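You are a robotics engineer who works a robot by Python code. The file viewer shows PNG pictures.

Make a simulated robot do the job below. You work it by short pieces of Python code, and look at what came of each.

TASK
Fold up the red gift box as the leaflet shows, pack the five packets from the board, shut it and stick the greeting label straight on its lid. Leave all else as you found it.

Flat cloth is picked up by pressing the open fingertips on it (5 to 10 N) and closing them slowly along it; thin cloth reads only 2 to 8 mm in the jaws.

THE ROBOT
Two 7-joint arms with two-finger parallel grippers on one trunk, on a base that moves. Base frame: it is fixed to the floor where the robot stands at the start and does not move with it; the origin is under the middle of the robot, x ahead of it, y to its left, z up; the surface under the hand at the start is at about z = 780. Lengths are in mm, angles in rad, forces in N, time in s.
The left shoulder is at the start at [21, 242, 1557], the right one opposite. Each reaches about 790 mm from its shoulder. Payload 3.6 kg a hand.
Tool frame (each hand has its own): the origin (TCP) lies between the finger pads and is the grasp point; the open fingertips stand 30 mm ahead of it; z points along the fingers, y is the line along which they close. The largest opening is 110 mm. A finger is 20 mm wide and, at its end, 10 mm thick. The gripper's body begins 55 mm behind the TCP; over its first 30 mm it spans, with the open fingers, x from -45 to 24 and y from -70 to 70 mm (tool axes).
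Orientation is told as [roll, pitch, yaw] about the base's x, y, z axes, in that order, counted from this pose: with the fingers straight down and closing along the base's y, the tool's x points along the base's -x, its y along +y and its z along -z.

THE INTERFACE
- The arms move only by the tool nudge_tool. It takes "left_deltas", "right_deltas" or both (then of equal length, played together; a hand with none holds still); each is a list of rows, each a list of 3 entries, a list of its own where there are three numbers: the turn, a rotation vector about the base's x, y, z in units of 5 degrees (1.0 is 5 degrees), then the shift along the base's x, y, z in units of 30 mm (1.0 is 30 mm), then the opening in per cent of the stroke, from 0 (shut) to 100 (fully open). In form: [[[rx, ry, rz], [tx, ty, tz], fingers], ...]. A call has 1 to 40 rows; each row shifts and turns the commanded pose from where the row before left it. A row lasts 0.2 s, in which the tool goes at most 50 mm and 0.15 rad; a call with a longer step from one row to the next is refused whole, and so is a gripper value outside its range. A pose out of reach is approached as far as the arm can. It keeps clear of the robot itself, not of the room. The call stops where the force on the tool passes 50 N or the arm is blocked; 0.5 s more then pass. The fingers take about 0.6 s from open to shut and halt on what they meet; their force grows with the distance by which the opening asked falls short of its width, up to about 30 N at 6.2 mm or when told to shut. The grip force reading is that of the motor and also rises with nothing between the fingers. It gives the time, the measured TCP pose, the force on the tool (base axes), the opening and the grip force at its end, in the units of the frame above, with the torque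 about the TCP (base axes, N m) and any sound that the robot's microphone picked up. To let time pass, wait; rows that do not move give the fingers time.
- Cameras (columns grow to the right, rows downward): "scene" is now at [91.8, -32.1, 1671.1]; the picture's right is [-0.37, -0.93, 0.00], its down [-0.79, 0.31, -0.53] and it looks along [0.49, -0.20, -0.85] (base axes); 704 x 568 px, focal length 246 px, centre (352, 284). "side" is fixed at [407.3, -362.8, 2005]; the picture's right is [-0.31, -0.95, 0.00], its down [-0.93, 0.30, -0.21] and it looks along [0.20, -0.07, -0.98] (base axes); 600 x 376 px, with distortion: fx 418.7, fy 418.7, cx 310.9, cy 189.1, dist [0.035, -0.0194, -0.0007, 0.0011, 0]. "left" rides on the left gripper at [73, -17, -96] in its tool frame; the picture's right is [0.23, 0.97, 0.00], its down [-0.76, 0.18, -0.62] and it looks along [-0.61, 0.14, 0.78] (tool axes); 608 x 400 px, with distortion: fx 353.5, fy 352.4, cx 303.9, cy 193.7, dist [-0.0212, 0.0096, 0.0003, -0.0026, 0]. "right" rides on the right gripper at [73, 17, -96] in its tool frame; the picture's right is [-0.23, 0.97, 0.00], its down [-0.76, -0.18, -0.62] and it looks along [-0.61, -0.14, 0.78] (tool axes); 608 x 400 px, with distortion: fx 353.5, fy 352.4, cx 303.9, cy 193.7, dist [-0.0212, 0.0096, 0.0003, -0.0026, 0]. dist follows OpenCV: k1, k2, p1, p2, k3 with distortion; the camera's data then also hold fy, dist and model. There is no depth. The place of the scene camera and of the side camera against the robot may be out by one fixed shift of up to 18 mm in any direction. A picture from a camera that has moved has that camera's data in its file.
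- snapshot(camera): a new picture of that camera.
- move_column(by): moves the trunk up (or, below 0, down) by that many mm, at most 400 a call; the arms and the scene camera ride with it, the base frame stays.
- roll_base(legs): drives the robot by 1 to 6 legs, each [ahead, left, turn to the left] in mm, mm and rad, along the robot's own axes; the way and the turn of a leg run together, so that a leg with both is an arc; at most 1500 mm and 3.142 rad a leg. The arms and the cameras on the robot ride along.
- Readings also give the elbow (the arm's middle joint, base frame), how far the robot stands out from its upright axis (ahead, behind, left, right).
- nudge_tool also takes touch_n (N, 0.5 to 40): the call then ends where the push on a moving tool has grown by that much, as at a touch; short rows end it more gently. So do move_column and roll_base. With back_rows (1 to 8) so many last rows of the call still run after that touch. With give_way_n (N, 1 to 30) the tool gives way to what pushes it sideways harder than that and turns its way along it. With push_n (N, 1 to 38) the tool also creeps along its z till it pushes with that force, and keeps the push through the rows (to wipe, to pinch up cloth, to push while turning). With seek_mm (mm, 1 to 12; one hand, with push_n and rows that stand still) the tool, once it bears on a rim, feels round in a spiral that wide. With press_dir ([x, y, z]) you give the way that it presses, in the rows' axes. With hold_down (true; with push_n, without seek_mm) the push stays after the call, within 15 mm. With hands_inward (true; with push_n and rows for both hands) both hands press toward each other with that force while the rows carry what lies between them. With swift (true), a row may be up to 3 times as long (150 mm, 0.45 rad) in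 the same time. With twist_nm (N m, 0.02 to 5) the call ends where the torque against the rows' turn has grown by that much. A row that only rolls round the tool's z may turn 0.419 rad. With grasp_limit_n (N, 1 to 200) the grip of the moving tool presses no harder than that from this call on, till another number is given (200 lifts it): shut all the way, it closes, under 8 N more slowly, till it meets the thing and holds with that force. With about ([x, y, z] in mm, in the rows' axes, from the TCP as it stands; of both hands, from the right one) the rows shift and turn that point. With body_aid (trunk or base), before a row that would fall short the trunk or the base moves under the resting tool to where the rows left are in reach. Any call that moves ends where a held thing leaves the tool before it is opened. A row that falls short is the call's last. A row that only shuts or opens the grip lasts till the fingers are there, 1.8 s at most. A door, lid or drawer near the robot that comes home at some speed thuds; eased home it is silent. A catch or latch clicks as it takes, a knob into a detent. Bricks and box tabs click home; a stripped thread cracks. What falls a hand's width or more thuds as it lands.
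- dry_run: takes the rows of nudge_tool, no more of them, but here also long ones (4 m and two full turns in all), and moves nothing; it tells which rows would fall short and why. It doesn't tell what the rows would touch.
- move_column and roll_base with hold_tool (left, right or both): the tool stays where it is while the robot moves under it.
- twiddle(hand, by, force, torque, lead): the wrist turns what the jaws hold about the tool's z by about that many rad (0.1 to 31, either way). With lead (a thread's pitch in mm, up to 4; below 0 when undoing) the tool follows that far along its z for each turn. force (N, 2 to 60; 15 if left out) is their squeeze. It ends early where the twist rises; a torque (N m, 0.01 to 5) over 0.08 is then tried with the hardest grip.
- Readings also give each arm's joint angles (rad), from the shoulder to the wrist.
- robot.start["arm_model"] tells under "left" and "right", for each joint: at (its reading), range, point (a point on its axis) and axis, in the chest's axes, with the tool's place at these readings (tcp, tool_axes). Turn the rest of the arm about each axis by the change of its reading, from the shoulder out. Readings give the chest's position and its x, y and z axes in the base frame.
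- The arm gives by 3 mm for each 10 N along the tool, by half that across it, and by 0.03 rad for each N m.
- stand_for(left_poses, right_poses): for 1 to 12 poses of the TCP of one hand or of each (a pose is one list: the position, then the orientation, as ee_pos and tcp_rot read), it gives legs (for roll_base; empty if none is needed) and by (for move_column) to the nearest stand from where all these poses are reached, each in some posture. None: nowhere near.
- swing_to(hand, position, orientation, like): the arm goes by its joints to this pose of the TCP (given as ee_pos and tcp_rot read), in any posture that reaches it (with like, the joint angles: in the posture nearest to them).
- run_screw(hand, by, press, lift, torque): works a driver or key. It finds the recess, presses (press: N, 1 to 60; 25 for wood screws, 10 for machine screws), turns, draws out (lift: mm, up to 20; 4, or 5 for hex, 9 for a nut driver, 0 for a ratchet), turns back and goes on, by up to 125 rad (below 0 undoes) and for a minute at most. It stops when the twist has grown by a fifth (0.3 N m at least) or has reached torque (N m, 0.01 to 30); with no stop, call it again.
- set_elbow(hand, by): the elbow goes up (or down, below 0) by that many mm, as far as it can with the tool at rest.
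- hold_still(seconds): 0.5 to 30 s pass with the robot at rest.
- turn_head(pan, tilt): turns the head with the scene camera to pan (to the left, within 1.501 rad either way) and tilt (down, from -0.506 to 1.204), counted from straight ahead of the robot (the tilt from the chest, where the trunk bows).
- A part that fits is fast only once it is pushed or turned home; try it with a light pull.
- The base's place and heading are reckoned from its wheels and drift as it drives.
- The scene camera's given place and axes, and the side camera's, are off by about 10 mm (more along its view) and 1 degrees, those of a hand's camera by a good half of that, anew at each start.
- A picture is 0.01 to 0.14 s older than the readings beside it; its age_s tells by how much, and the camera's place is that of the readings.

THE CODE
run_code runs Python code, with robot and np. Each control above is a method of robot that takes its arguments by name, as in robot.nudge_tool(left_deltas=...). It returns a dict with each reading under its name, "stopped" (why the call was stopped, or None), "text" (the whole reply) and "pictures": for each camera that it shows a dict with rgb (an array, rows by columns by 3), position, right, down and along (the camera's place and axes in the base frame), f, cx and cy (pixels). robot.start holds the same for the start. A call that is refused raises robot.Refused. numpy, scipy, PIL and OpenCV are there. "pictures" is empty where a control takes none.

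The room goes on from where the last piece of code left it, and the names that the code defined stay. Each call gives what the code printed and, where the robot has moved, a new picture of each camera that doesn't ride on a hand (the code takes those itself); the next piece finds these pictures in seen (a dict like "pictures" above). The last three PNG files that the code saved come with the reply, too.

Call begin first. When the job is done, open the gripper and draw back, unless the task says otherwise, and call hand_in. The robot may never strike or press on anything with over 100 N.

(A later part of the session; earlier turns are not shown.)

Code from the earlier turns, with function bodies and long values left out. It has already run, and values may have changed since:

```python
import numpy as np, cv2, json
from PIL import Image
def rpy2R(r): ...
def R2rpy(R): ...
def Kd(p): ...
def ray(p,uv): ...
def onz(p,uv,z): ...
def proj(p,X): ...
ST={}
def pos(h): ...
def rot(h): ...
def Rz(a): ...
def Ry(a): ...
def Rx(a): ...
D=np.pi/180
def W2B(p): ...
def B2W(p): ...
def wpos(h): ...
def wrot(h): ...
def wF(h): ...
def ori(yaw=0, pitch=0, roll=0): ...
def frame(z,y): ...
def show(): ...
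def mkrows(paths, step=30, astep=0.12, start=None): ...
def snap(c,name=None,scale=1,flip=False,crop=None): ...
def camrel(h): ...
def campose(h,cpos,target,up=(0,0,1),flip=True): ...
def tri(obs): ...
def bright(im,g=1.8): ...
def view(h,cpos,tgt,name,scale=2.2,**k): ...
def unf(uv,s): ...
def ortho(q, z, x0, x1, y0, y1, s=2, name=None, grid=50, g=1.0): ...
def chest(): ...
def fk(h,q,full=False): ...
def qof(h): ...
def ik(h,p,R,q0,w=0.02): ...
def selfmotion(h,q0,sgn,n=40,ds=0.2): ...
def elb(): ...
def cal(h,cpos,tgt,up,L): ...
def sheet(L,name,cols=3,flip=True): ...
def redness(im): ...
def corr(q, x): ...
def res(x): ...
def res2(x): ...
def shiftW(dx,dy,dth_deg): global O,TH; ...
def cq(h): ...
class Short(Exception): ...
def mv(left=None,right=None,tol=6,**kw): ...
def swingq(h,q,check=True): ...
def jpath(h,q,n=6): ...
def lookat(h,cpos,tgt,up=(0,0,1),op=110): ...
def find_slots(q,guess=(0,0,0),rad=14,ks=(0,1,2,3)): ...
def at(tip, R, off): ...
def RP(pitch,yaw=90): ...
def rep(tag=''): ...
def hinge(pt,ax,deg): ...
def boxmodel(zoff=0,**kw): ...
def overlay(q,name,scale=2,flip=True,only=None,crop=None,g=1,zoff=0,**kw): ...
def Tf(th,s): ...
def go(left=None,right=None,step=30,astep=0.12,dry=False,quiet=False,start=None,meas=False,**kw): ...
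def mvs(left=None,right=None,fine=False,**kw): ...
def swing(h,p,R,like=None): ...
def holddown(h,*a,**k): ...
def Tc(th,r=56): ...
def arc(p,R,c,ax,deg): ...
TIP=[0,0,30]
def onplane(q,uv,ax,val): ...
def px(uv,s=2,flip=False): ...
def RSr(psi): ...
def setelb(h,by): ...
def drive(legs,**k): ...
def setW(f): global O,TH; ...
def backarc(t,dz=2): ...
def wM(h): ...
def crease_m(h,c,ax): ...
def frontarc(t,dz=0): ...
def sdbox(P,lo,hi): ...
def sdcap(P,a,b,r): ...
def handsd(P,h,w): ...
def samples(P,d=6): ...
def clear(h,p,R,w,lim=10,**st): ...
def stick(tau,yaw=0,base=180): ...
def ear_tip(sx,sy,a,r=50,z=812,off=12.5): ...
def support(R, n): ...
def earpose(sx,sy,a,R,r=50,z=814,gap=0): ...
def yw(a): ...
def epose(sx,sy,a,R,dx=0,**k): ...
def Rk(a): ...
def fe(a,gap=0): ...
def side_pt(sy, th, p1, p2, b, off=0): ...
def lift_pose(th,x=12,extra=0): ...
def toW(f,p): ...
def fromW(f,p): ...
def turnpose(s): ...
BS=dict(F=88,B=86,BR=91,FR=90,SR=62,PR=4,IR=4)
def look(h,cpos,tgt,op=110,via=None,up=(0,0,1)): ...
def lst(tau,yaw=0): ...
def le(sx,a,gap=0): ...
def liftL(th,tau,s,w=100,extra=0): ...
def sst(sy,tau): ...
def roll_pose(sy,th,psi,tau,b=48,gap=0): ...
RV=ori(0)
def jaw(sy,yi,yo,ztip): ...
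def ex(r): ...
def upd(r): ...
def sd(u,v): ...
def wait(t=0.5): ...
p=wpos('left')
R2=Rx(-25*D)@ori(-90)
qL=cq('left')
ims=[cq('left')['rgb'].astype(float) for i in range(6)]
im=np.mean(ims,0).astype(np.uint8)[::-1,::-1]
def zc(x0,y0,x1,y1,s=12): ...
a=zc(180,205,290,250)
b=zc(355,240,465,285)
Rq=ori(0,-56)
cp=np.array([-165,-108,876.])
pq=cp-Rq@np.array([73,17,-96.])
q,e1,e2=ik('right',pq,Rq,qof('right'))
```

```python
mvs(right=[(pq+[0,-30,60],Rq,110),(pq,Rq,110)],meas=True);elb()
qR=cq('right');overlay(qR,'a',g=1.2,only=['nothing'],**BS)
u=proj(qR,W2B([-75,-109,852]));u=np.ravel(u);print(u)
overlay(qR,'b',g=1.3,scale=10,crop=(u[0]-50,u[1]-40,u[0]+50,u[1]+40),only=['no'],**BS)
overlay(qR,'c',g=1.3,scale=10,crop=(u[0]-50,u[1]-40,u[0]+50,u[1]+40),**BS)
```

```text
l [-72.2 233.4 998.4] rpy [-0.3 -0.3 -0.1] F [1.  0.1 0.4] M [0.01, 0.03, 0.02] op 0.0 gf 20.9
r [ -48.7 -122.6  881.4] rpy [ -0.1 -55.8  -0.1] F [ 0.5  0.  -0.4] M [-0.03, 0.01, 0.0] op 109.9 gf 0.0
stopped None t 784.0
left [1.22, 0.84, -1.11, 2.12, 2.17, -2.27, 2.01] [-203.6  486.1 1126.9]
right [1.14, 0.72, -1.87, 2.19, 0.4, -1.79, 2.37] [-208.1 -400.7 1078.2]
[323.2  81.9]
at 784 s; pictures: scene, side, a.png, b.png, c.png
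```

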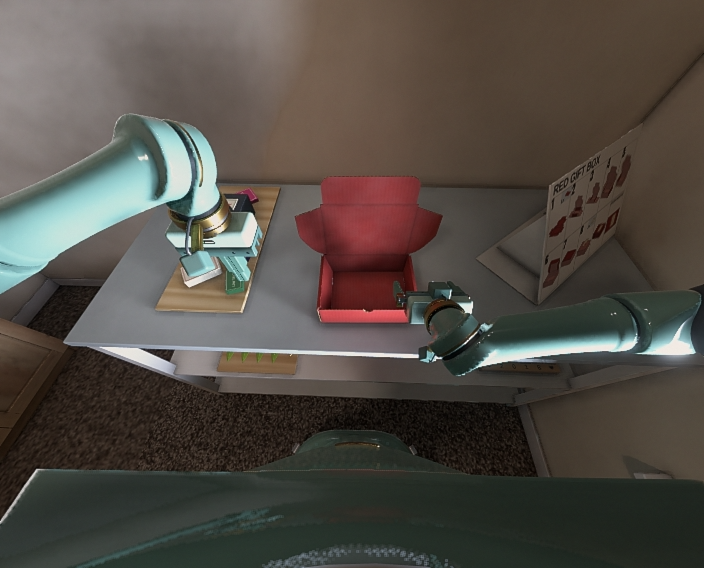

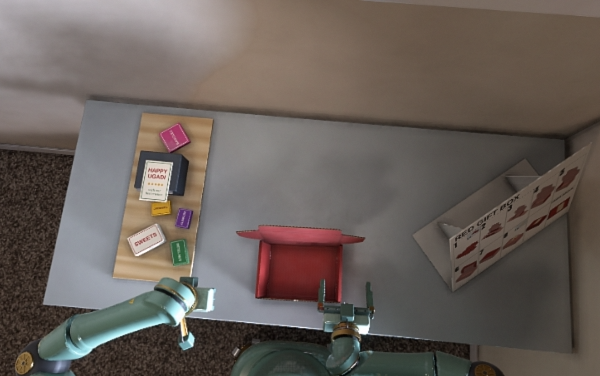

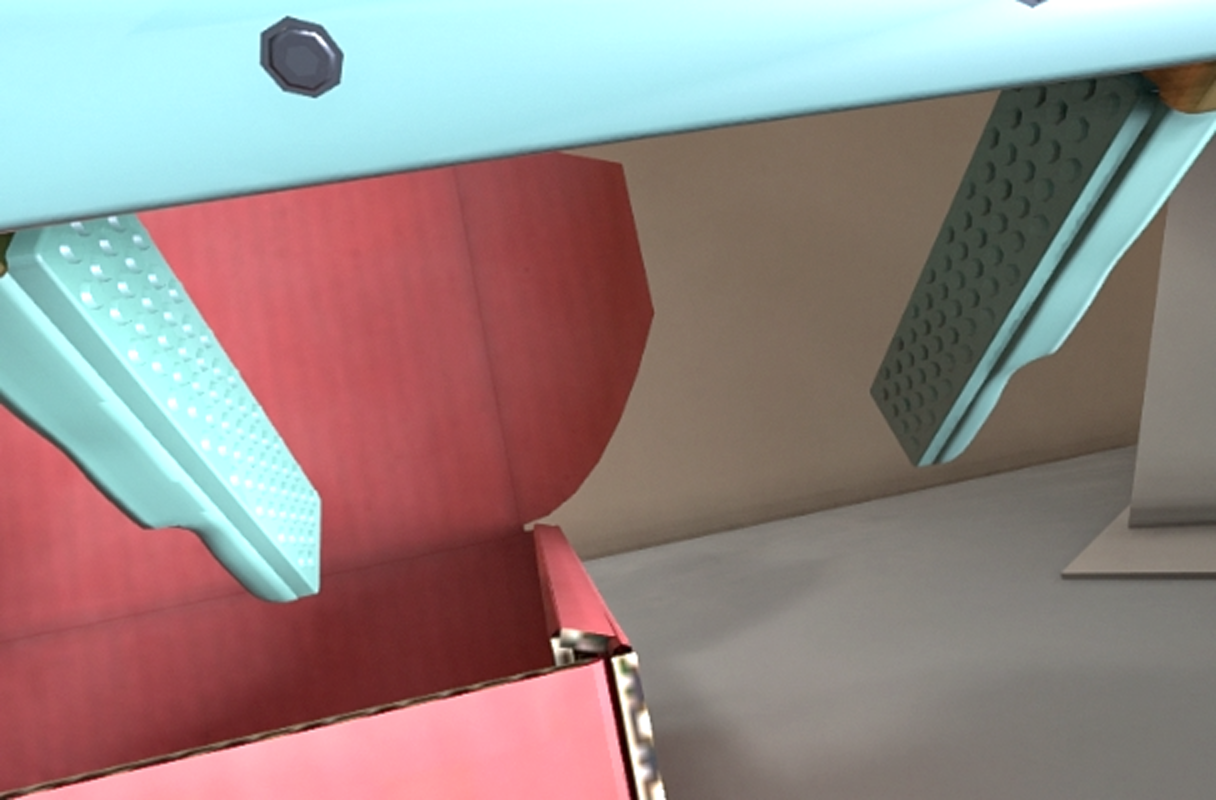

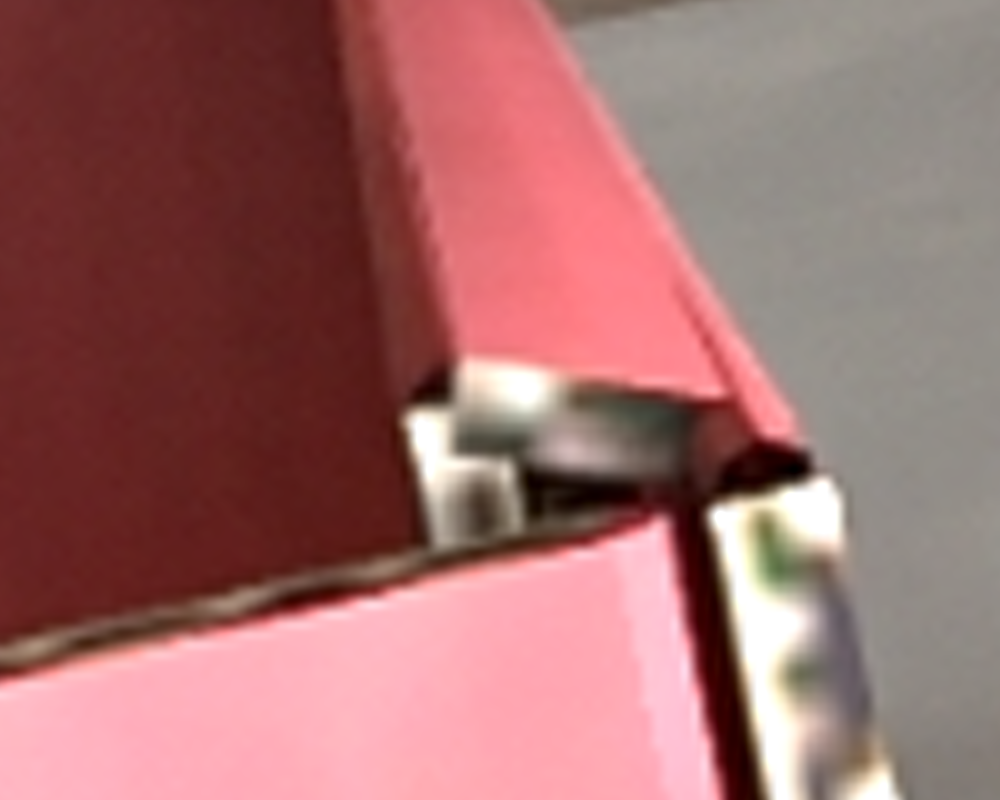

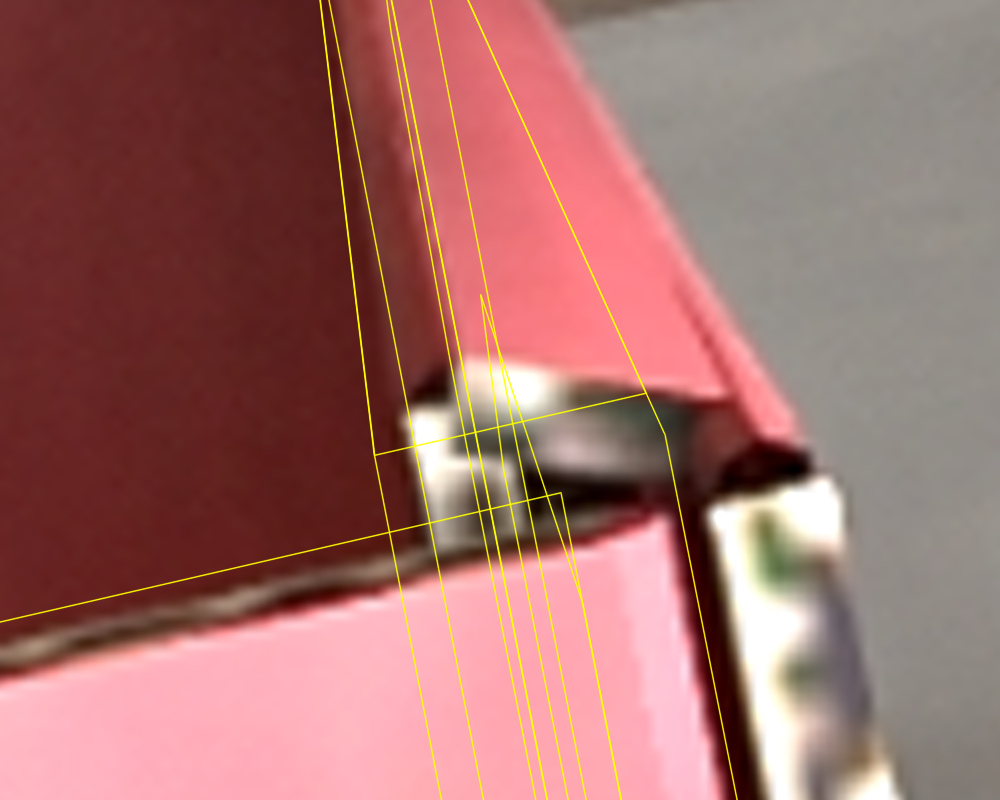

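```python
print({k:v for k,v in boxmodel(**BS).items() if k.startswith('slot')})
RL1=Rx(-25*D)@ori(-90)
mvs(right=[(pq+[0,0,70],Rq,60),(np.array([0,-108,930.]),RV,34)],left=[(np.array([-40,120,980.]),ori(-50),100),(np.array([-12,30,897.]),RL1,100)],meas=True,quiet=True)
Rt=Rx(-4*D)@RV;print(Rt[:,2])
mvs(right=[(np.array([0,-104,897.]),Rt,34)],quiet=True,fine=True)
r=go(right=[(np.array([0,-108.5,818.]),Rt,34)],step=8,touch_n=5,quiet=True);print(ex(r));wait();show();elb()
qL=cq('left');overlay(qL,'a',g=1.5,only=['nothing'],scale=4,crop=(168,100,418,290),**BS)
```

```text
{'slot-1-1': array([[ -24.5, -104.8,  782. ],
       [ -56.5, -104.8,  782. ],
       [ -56.5, -109.2,  782. ],
       [ -24.5, -109.2,  782. ]]), 'slot-11': array([[-24.5, 104.8, 782. ],
       [-56.5, 104.8, 782. ],
       [-56.5, 109.2, 782. ],
       [-24.5, 109.2, 782. ]]), 'slot1-1': array([[  24.5, -104.8,  782. ],
       [  56.5, -104.8,  782. ],
       [  56.5, -109.2,  782. ],
       [  24.5, -109.2,  782. ]]), 'slot11': array([[ 24.5, 104.8, 782. ],
       [ 56.5, 104.8, 782. ],
       [ 56.5, 109.2, 782. ],
       [ 24.5, 109.2, 782. ]])}
[ 0.  -0.1 -1. ]
[]
l [-10.   27.6 898.1] rpy [ -0.1 -24.9 -89.9] F [-0.7  0.3  0. ] M [-0.01, -0.01, -0.01] op 100.2 gf 0.1
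r [  -0.4 -111.4  819. ] rpy [-4.  -0.5  0.3] F [-0.1 -0.8 -0.3] M [0.0, 0.01, 0.01] op 34.0 gf 0.0
stopped None t 794.8
left [0.75, 0.13, -0.7, 1.6, 1.52, -2.05, -0.02] [-212.5  289.6  978.6]
right [1.3, 0.46, -1.68, 1.5, 1.66, -1.59, 1.57] [-153.2 -328.7 1103.3]
at 795 s; pictures: scene, side, a.png
```

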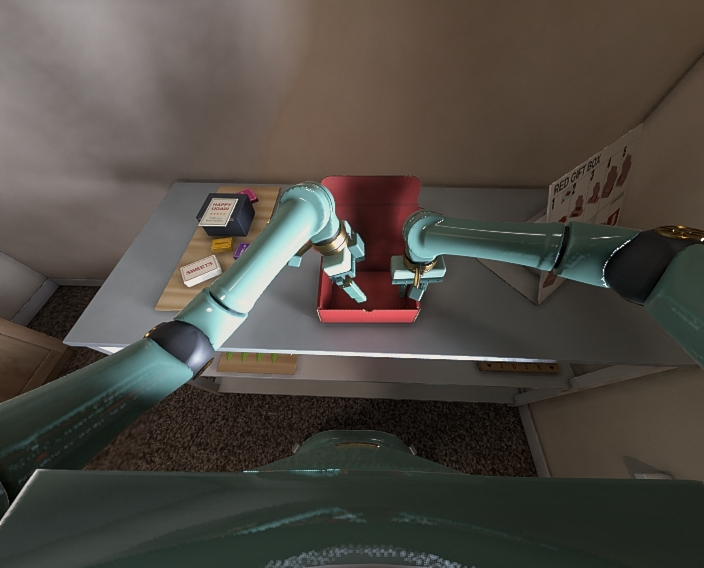

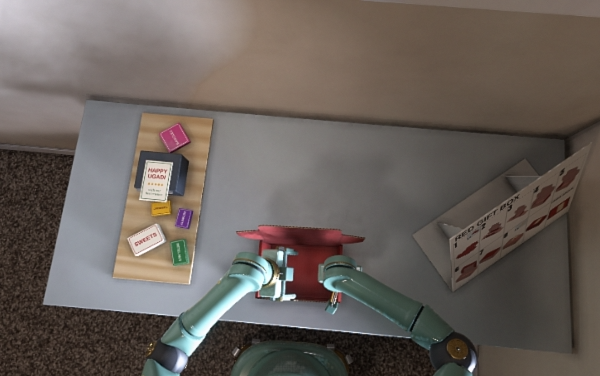

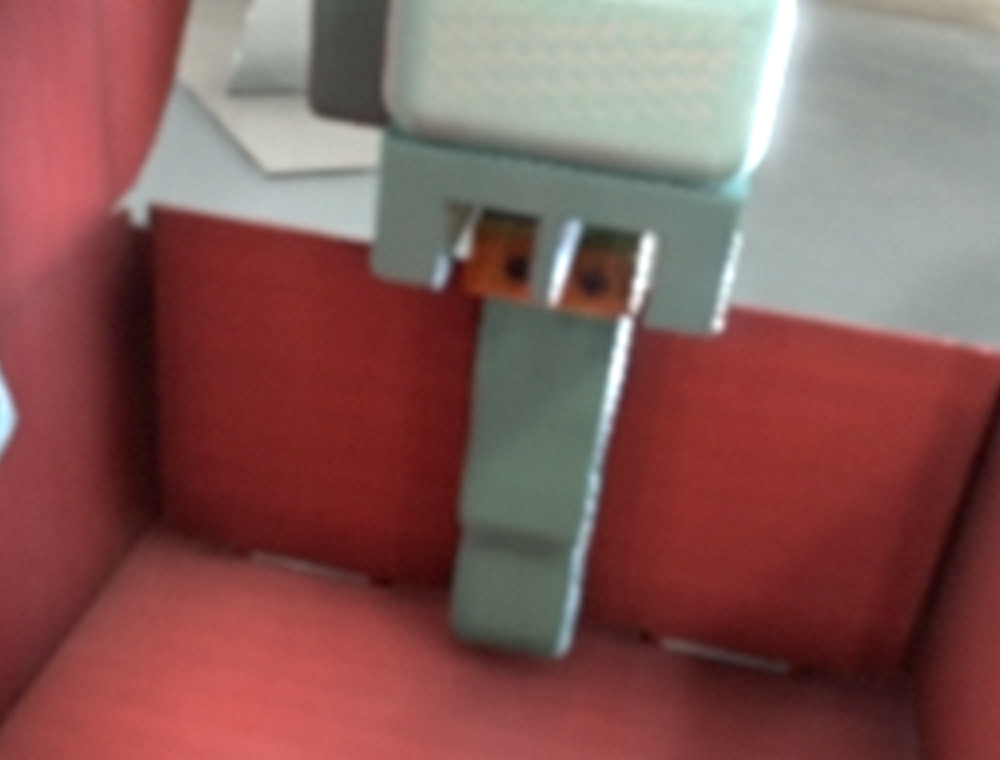

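```python
p=np.array([0,-110.7,819.5]);ims=[]
def tabs(q,y): 
    out=[]
    for x in(40.5,-40.5):
        u=np.ravel(proj(q,W2B([x,y,783])));u=np.round(u).astype(int)
        out.append(cv2.resize(bright(np.ascontiguousarray(q['rgb'][u[1]-14:u[1]+14,u[0]-35:u[0]+35][::-1,::-1]),1.6),None,fx=8,fy=8,interpolation=cv2.INTER_CUBIC))
    return np.hstack(out)
for w in(18,13,10,5):
    r=go(right=[(p,Rt,w)],quiet=True,meas=(w==18));wait(1)
    print(w,ex(r),wpos('right'),wF('right'),wM('right'),ST['right_opening'],ST['right_grip_force'])
    ims.append(tabs(cq('left'),-106))
qL=cq('left');overlay(qL,'b',g=1.5,only=['nothing'],scale=4,crop=(168,100,418,290),**BS)
r=go(right=[(p,Rt,22)],quiet=True);wait(1);ims.append(tabs(cq('left'),-106))
Image.fromarray(np.vstack(ims)).save('a.png')
qL=cq('left');overlay(qL,'c',g=1.5,only=['nothing'],scale=4,crop=(168,100,418,290),**BS)
```

```text
18 [] [  -0.6 -112.8  819.7] [ 0.8 -0.6  0. ] [-0.  0.  0.] 18.0 0.1
13 ['stopped in row 1 (right hand): the held thing left the tool; the commanded pose is now the measured one'] [   0.1 -111.3  820.9] [-0.  -0.4  0.1] [ 0. -0.  0.] 13.1 0.8
10 [] [  -0.5 -109.7  821. ] [ 0.5 -1.1  1. ] [0.3 0.  0. ] 11.6 5.9
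5 [] [   0.2 -109.7  822.5] [ 0.2 -1.2  4.3] [ 1.  0. -0.] 9.6 17.6
at 804 s; pictures: scene, side, b.png, a.png, c.png
```

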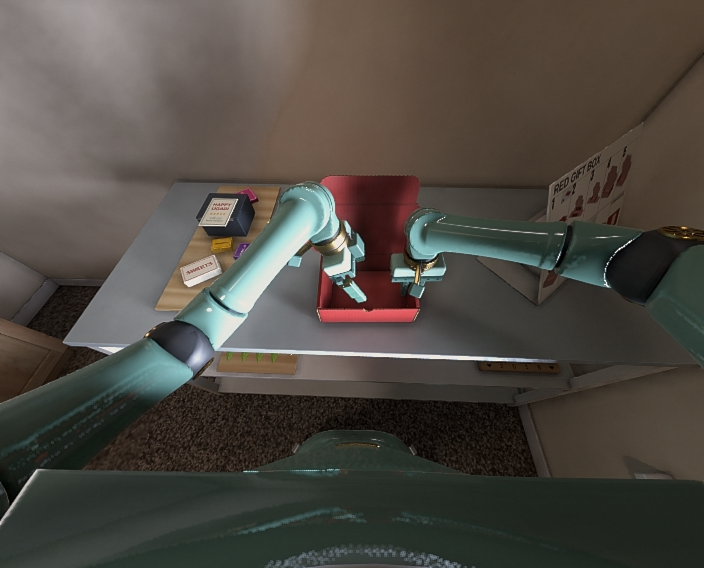

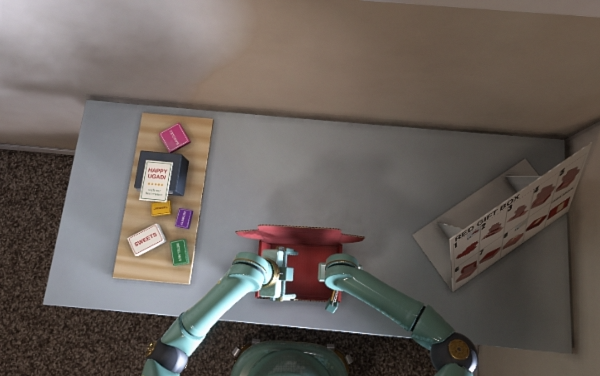

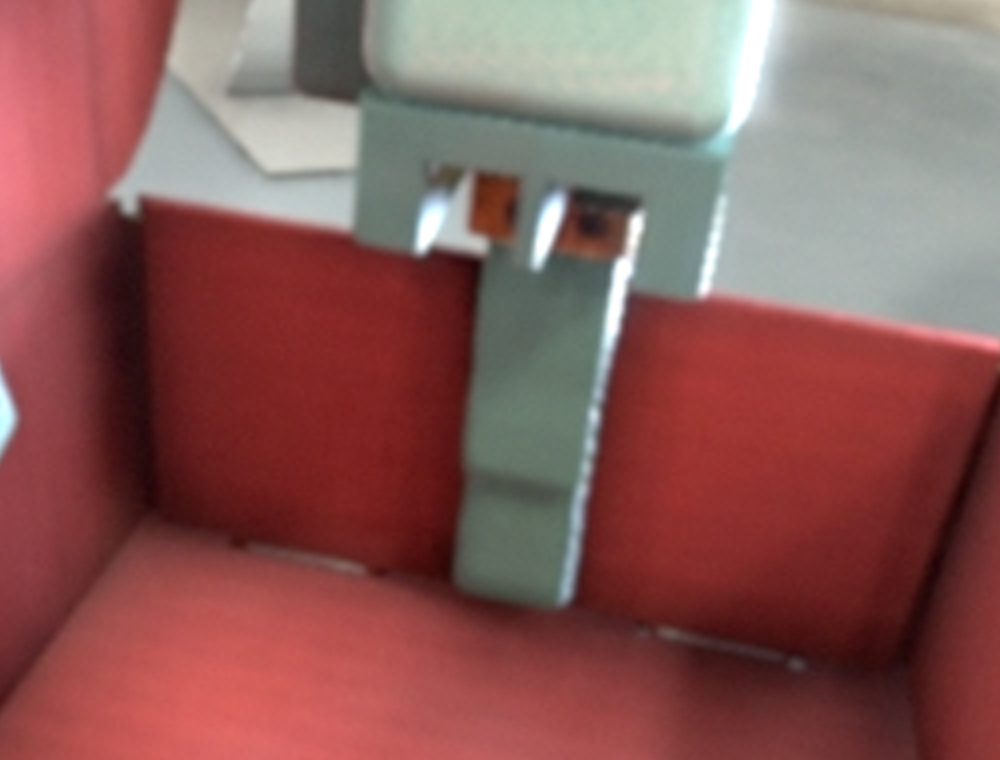

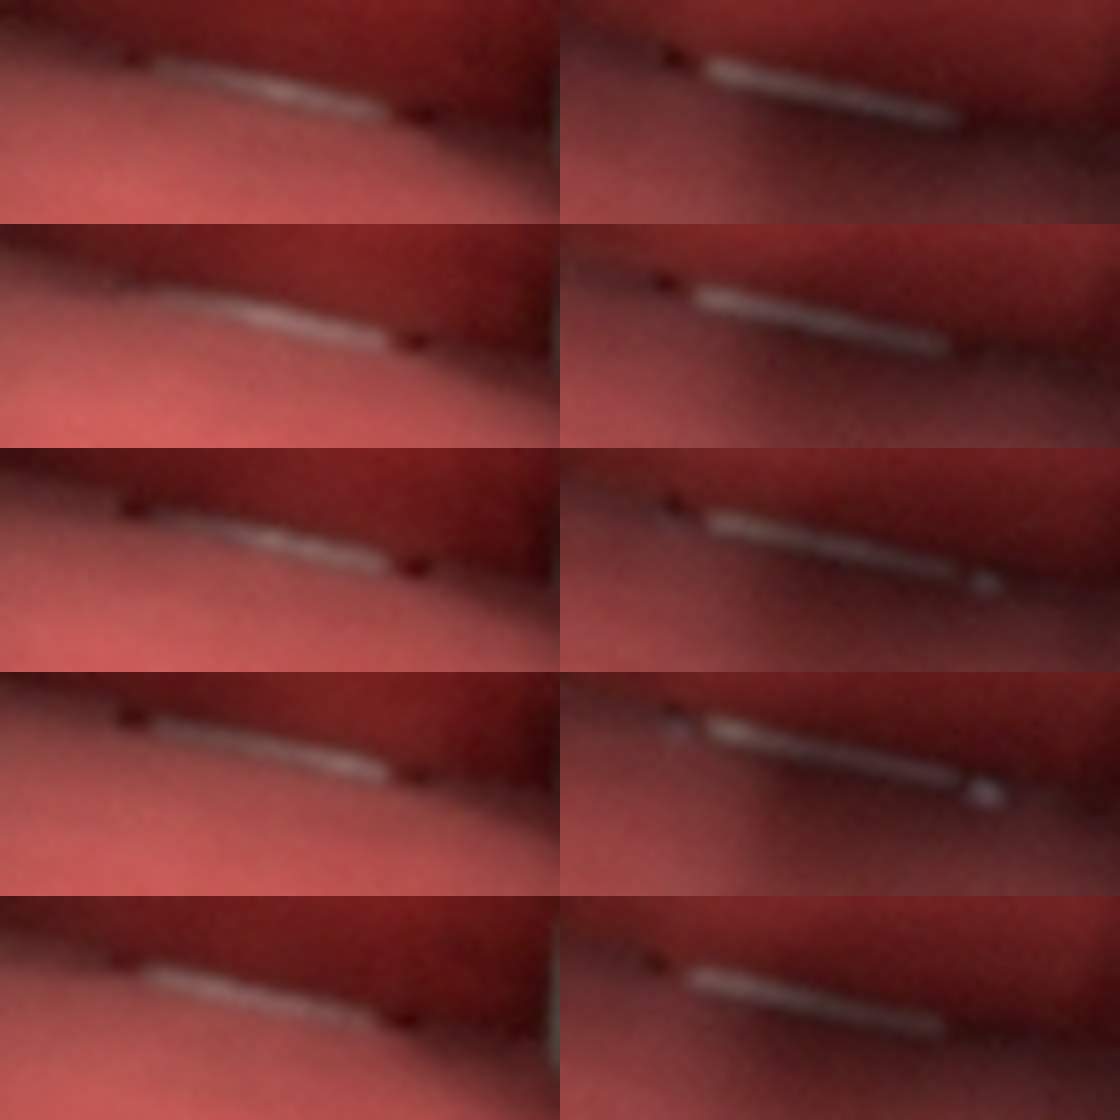

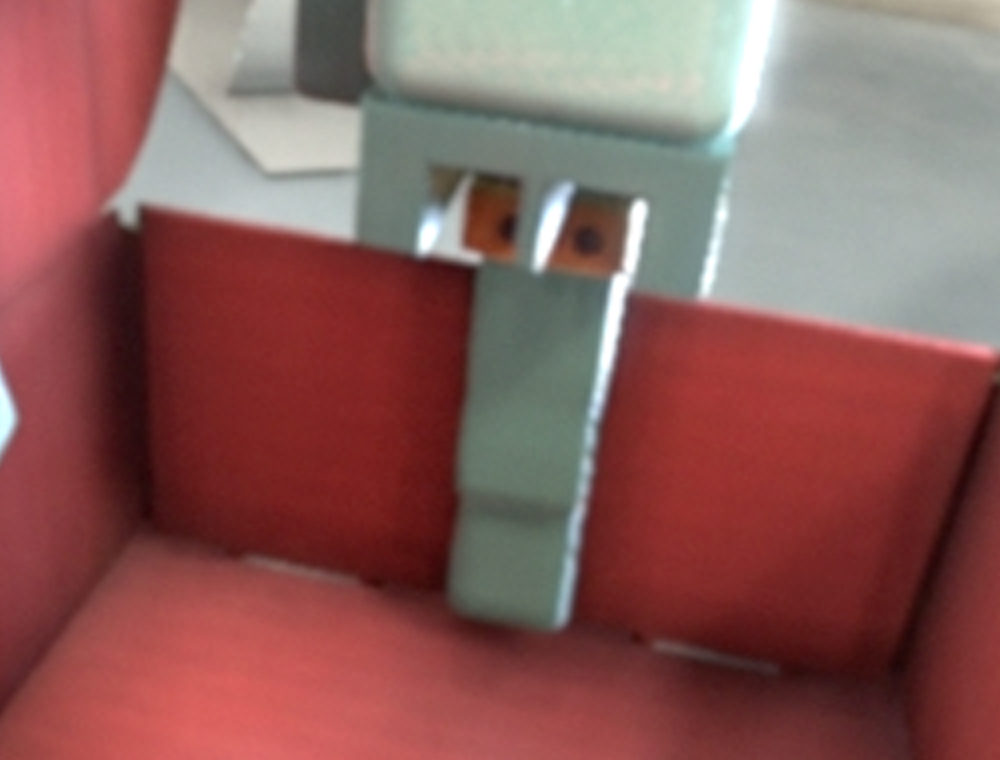

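```python
mvs(right=[(np.array([0,-104,900.]),Rt,24),(np.array([-5,-108,905.]),ori(90),0)],meas=True,quiet=True,step=20)
RL2=Rx(-45*D)@ori(-90)
tipL=np.array([0,-90,794.]);pL=at(tipL,RL2,TIP)
print(pL,clear('left',pL,RL2,0,lim=12,**BS),clear('left',pL+[0,0,60],RL2,0,lim=12,**BS))
q,e1,e2=ik('left',pL,RL2,qof('left'));print(q,e1,e2,fk('left',q,True)[2][3:6])
show();elb()
qL=cq('left');overlay(qL,'a',g=1.3,**BS)
```

```text
[  0.  -68.8 815.2] ['fing-floor 4', 'body-F 6', 'body-B 8', 'body-Lid 8', 'fing-FR 12', 'fing-BR 10', 'fing-IR 8'] ['body-Lid 10']
[ 0.7 -0.1 -0.6  1.1  1.3 -1.4 -0.7] 0.033800174549477535 0.0004871172027075301 [array([-238.5,  228.7,  962.6]), array([-158.4,  180. ,  939.3]), array([  0.1,  65.5, 949.6])]
l [ -9.9  27.6 898.1] rpy [ -0.1 -24.9 -89.9] F [-0.3  0.7  0.1] M [-0.01, -0.02, 0.03] op 100.2 gf 0.1
r [  -5.1 -109.5  903.2] rpy [-2.  -0.3 90.2] F [ 0.7  0.8 -1.1] M [0.0, 0.0, -0.02] op 0.2 gf 22.6
stopped None t 809.0
left [0.75, 0.13, -0.7, 1.6, 1.52, -2.05, -0.02] [-214.2  292.7  980.7]
right [1.35, 0.57, -1.5, 1.71, 1.79, -1.78, 0.11] [-158.3 -356.6 1121.9]
at 809 s; pictures: scene, side, a.png
```

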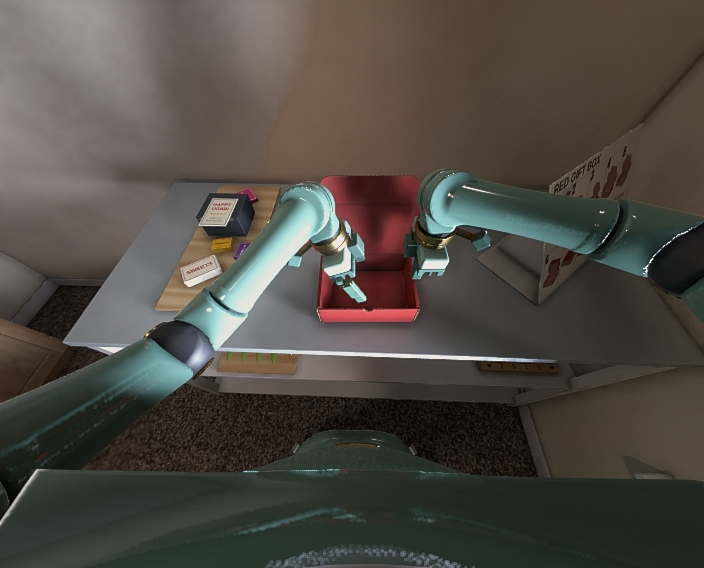

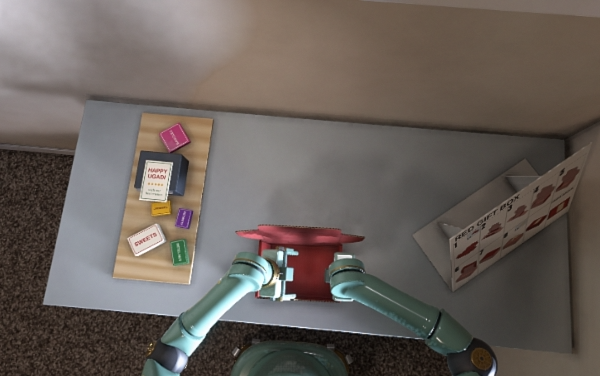

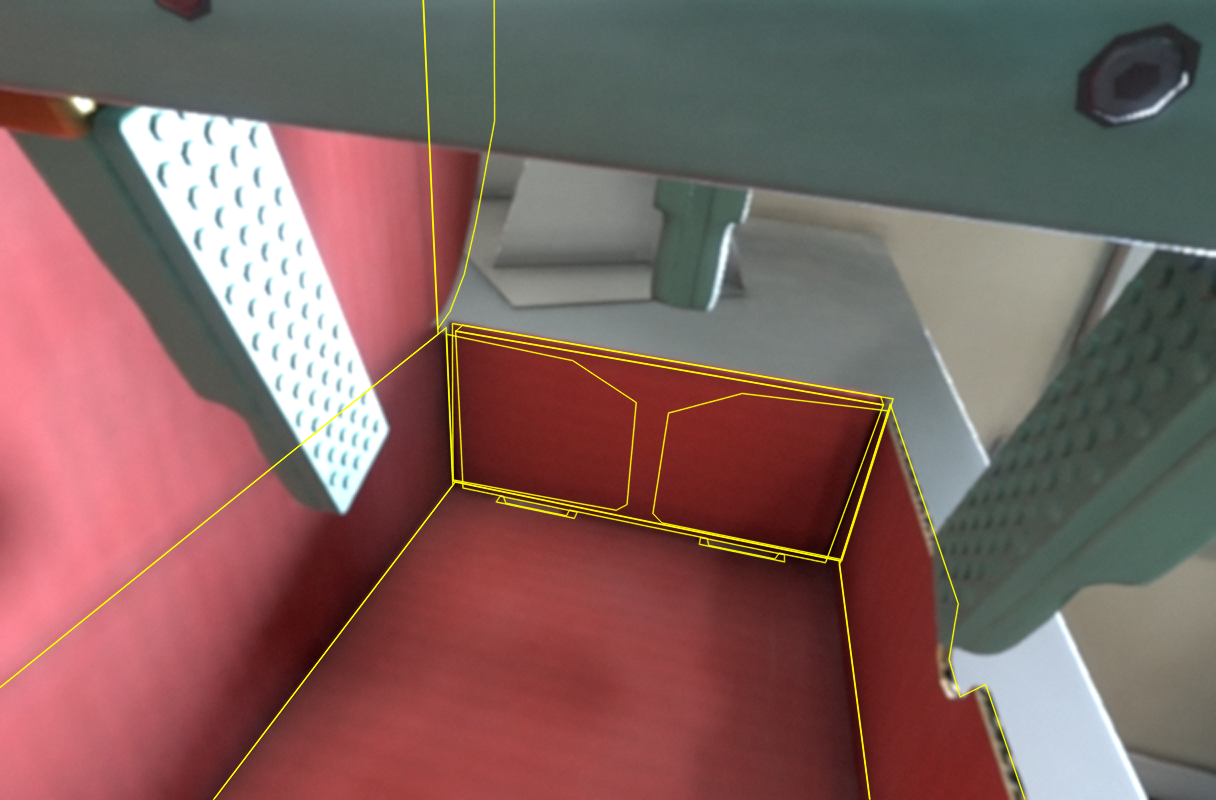

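```python
shiftW(2,0,0)
RL2=Rx(-34*D)@ori(-90);RR2=Rx(12*D)@ori(90)
tipL=np.array([0,-86,794.5]);pL=at(tipL,RL2,TIP)
print(clear('left',pL,RL2,0,lim=12,**BS))
pR=at(np.array([-40,-108,858.]),RR2,TIP)
mvs(right=[(pR+[0,0,10],RR2,0),(pR,RR2,0)],left=[(np.array([-4,10,890.]),RL2,0)],quiet=True,meas=True,fine=True)
r=go(right=[(pR-[0,0,12],RR2,0)],step=1.5,touch_n=4,quiet=True);wait();rep()
p=wpos('right');go(right=[(p-[0,0,3],RR2,0)],step=1,quiet=True);wait();rep();pR0=p
mvs(left=[(pL+[0,25,30],RL2,0)],quiet=True,step=15,fine=True)
r=go(left=[(pL,RL2,0)],step=5,touch_n=4,quiet=True);print(ex(r));wait();rep()
r=go(left=[(pL+[0,-14,0],RL2,0)],step=1.5,touch_n=3,quiet=True);print(ex(r));wait();show();elb()
qL=cq('left');overlay(qL,'a',g=1.5,only=['no'],**BS)
```

```text
['fing-floor 6', 'body-F 6', 'body-B 8', 'body-Lid 8', 'fing-IR 11']
 L [ -3.1   8.8 889.7] [ 0.5 -0.5 -0.5] R [ -40.5 -113.1  881.8] [-0.3 -0.   0.8] None
 L [ -3.6   8.7 889.9] [ 0.5  0.4 -0.1] R [ -41.  -112.6  881. ] [-1.  -2.3  8.1] None
[]
 L [ -0.6 -69.  819.6] [-0.9 -0.1  0. ] R [ -41.  -112.5  881. ] [-1.2 -2.3  7. ] None
>>> heard: click, click, click, click
['heard: click, click, click, click']
['heard: click, click, click, click', "stopped in row 10 (left hand): the force on the tool changed by as much as was asked; the commanded pose now lies on the row's line, as far along as the tool got"]
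l [  1.1 -79.  820.4] rpy [  0.3 -34.  -90.3] F [-0.  -0.4 -0.3] M [-0.01, 0.03, -0.03] op 0.0 gf 20.7
r [ -40.5 -112.8  881.2] rpy [  0.1 -12.   90.1] F [ 0.5 -0.4  2.5] M [-0.01, -0.01, 0.01] op 0.2 gf 23.2
stopped None t 824.3
left [0.72, -0.13, -0.71, 1.12, 1.19, -1.52, -0.46] [-227.7  207.4  975.5]
right [1.2, 0.7, -1.42, 1.82, 1.73, -1.56, -0.04] [-196.5 -395.2 1099.2]
at 824 s; pictures: scene, side, a.png
```

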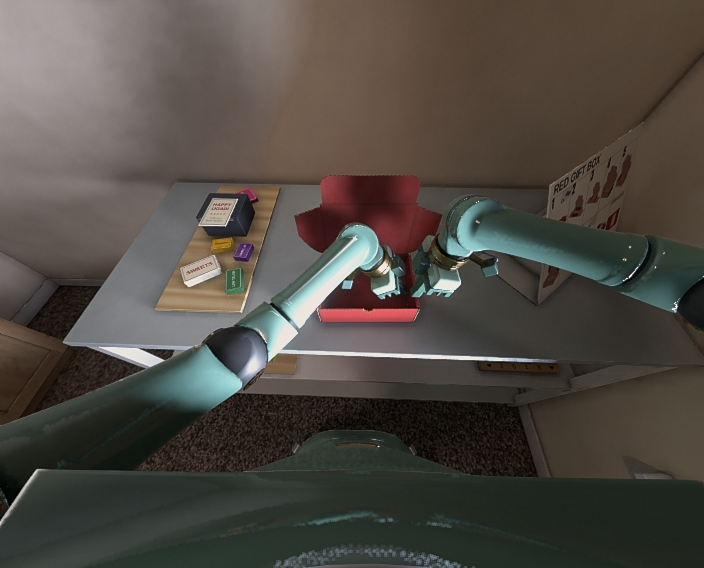

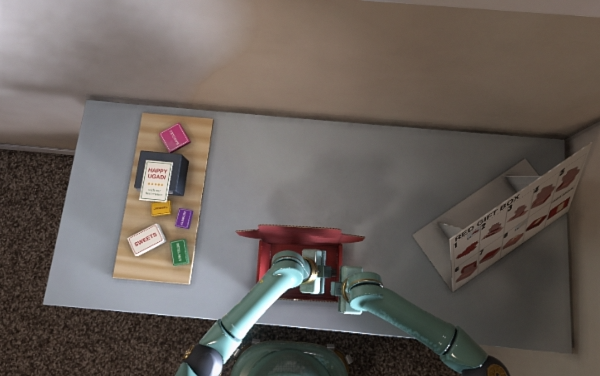

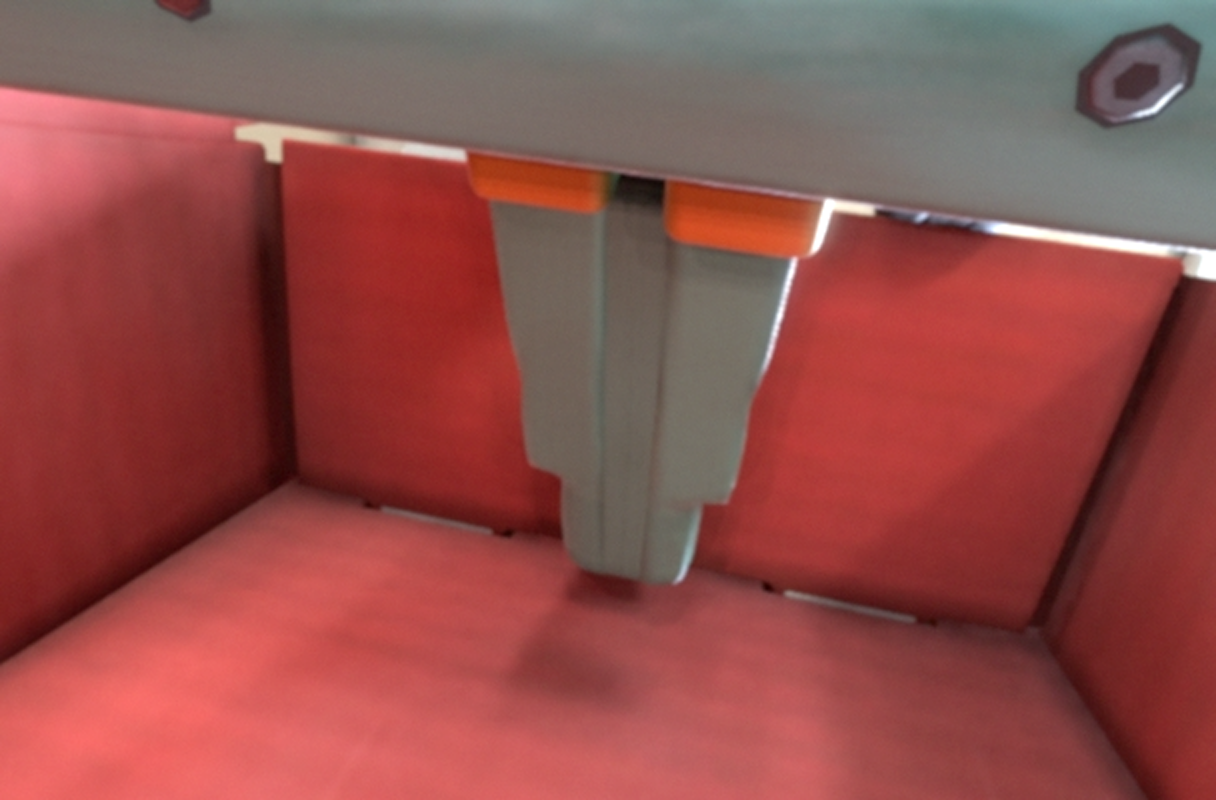

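```python
ims=[tabs(cq('left'),-106)]
pl=wpos('left');pr=wpos('right')
for dy,dz in((0,3),(1.5,3),(3,3),(4.5,3),(4.5,6),(4.5,9),(2,9),(0,9),(-3,9)):
    r=go(left=[(pl+[0,-dy,0],RL2,0)],right=[(pr-[0,0,dz],RR2,0)],step=1,quiet=True,meas=(dy==0 and dz==3));wait()
    print(dy,dz,wpos('left'),wF('left'),wpos('right'),wF('right'))
    if (dy,dz) in((3,3),(4.5,9),(-3,9)): ims.append(tabs(cq('left'),-106))
Image.fromarray(np.vstack(ims)).save('a.png')
```

```text
0 3 [  1.  -79.3 820.5] [ 0.2 -0.9  0. ] [ -40.6 -112.3  881.1] [ 0.  -1.1  8. ]
1.5 3 [  0.4 -79.8 819.6] [ 0.1  3.6 -0.8] [ -40.6 -112.3  881.1] [-0.3 -2.4  7.8]
3 3 [  0.5 -80.8 818.6] [ 0.4  4.3 -0.4] [ -40.7 -112.6  881.1] [ 0.2 -2.   7.9]
4.5 3 [  0.4 -82.3 819. ] [ 0.8  5.  -1.3] [ -40.8 -113.   881.1] [-0.8 -2.8  8. ]
4.5 6 [ -0.  -82.3 819.3] [0.1 5.3 0.9] [ -40.8 -113.   881. ] [-2.1 -4.9 13. ]
4.5 9 [ -0.6 -82.1 819.4] [-0.6  5.   0.1] [ -40.8 -113.   880.9] [-3.4 -5.5 20.3]
2 9 [ -1.  -81.8 819.4] [0.3 1.  0.7] [ -40.8 -113.   880.9] [-3.5 -4.5 20.1]
0 9 [ -1.4 -79.8 820.6] [0.4 1.  1.1] [ -40.8 -113.   881. ] [-3.6 -3.8 19.3]
-3 9 [ -0.2 -76.9 820.9] [ 1.   0.6 -0.1] [ -40.7 -112.9  881. ] [-3.3 -4.4 20.2]
at 836 s; pictures: scene, side, a.png
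```

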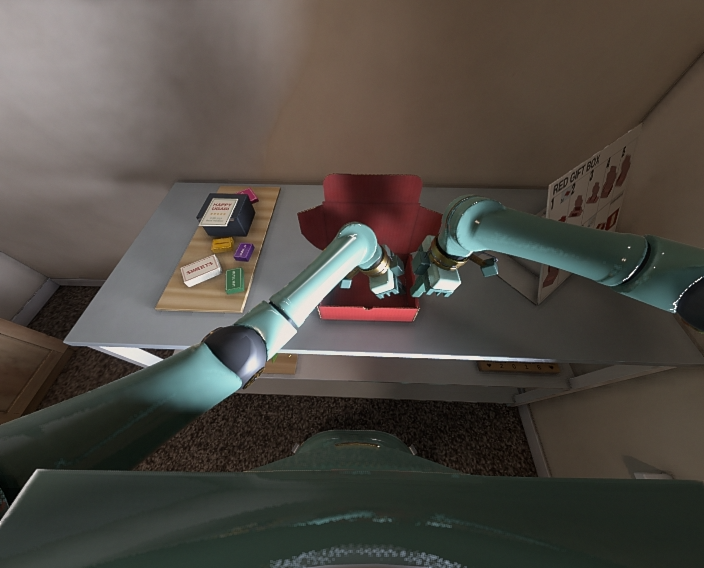

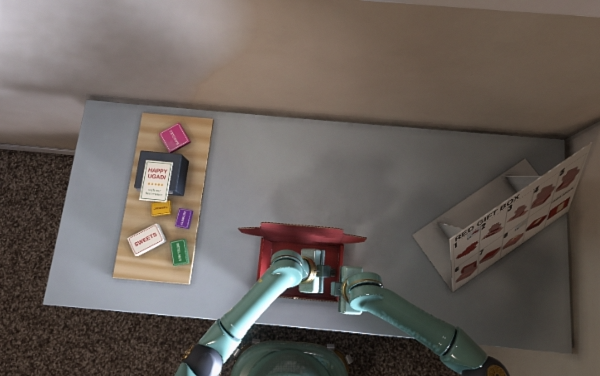

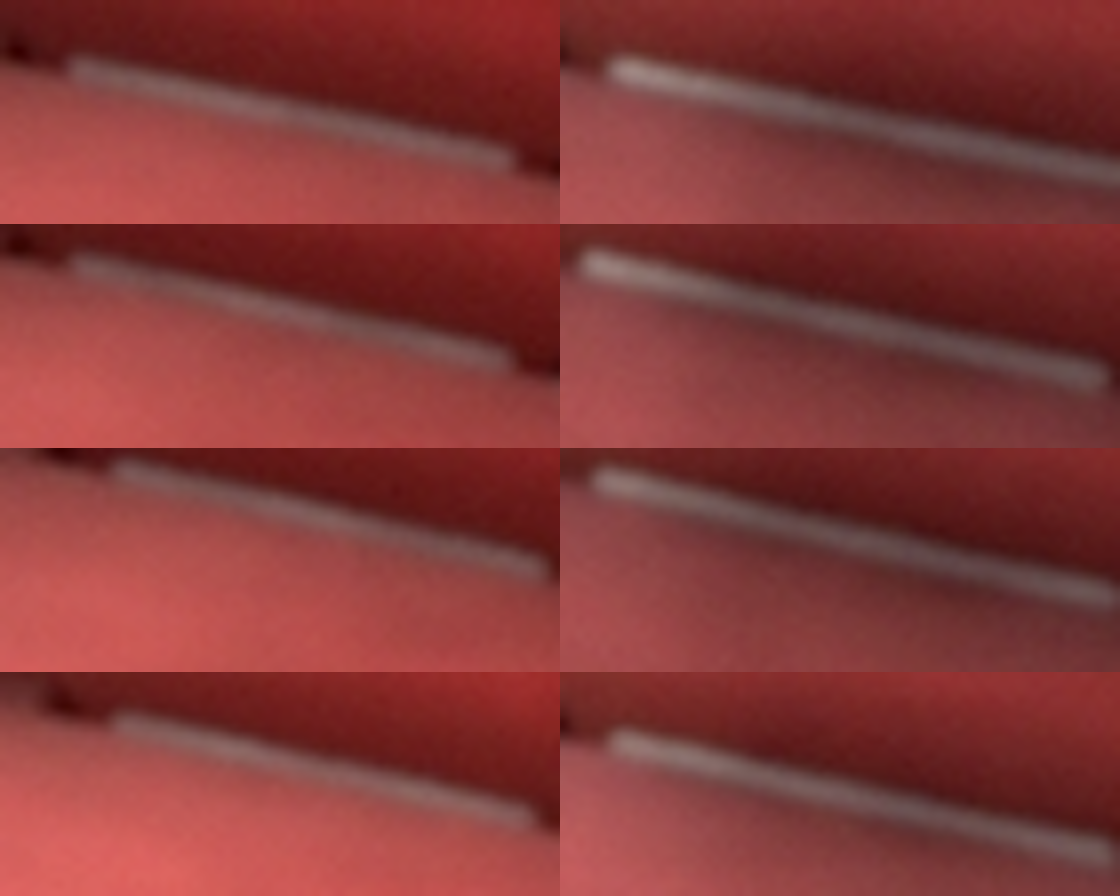

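```python
pl=wpos('left');pr=wpos('right')
mvs(left=[(pl+[0,12,10],RL2,0),(pl+[0,30,80],RL2,0),(np.array([-30,60,950.]),ori(-50),0),(np.array([-70,230,1000.]),RV,0)],quiet=True,meas=True,step=20)
mvs(right=[(pr+[0,0,40],RR2,0),(np.array([-45,-140,950.]),ori(0,-20),60),(pq+[0,0,50],Rq,110),(pq,Rq,110)],meas=True,quiet=True)
qR=cq('right')
u=np.ravel(proj(qR,W2B([-75,-109,852])));print(u)
overlay(qR,'b',g=1.1,scale=10,crop=(u[0]-50,u[1]-40,u[0]+50,u[1]+40),only=['no'],**BS)
overlay(qR,'a',g=1.2,**BS)
```

```text
[331.2 103.9]
at 848 s; pictures: scene, side, b.png, a.png
```

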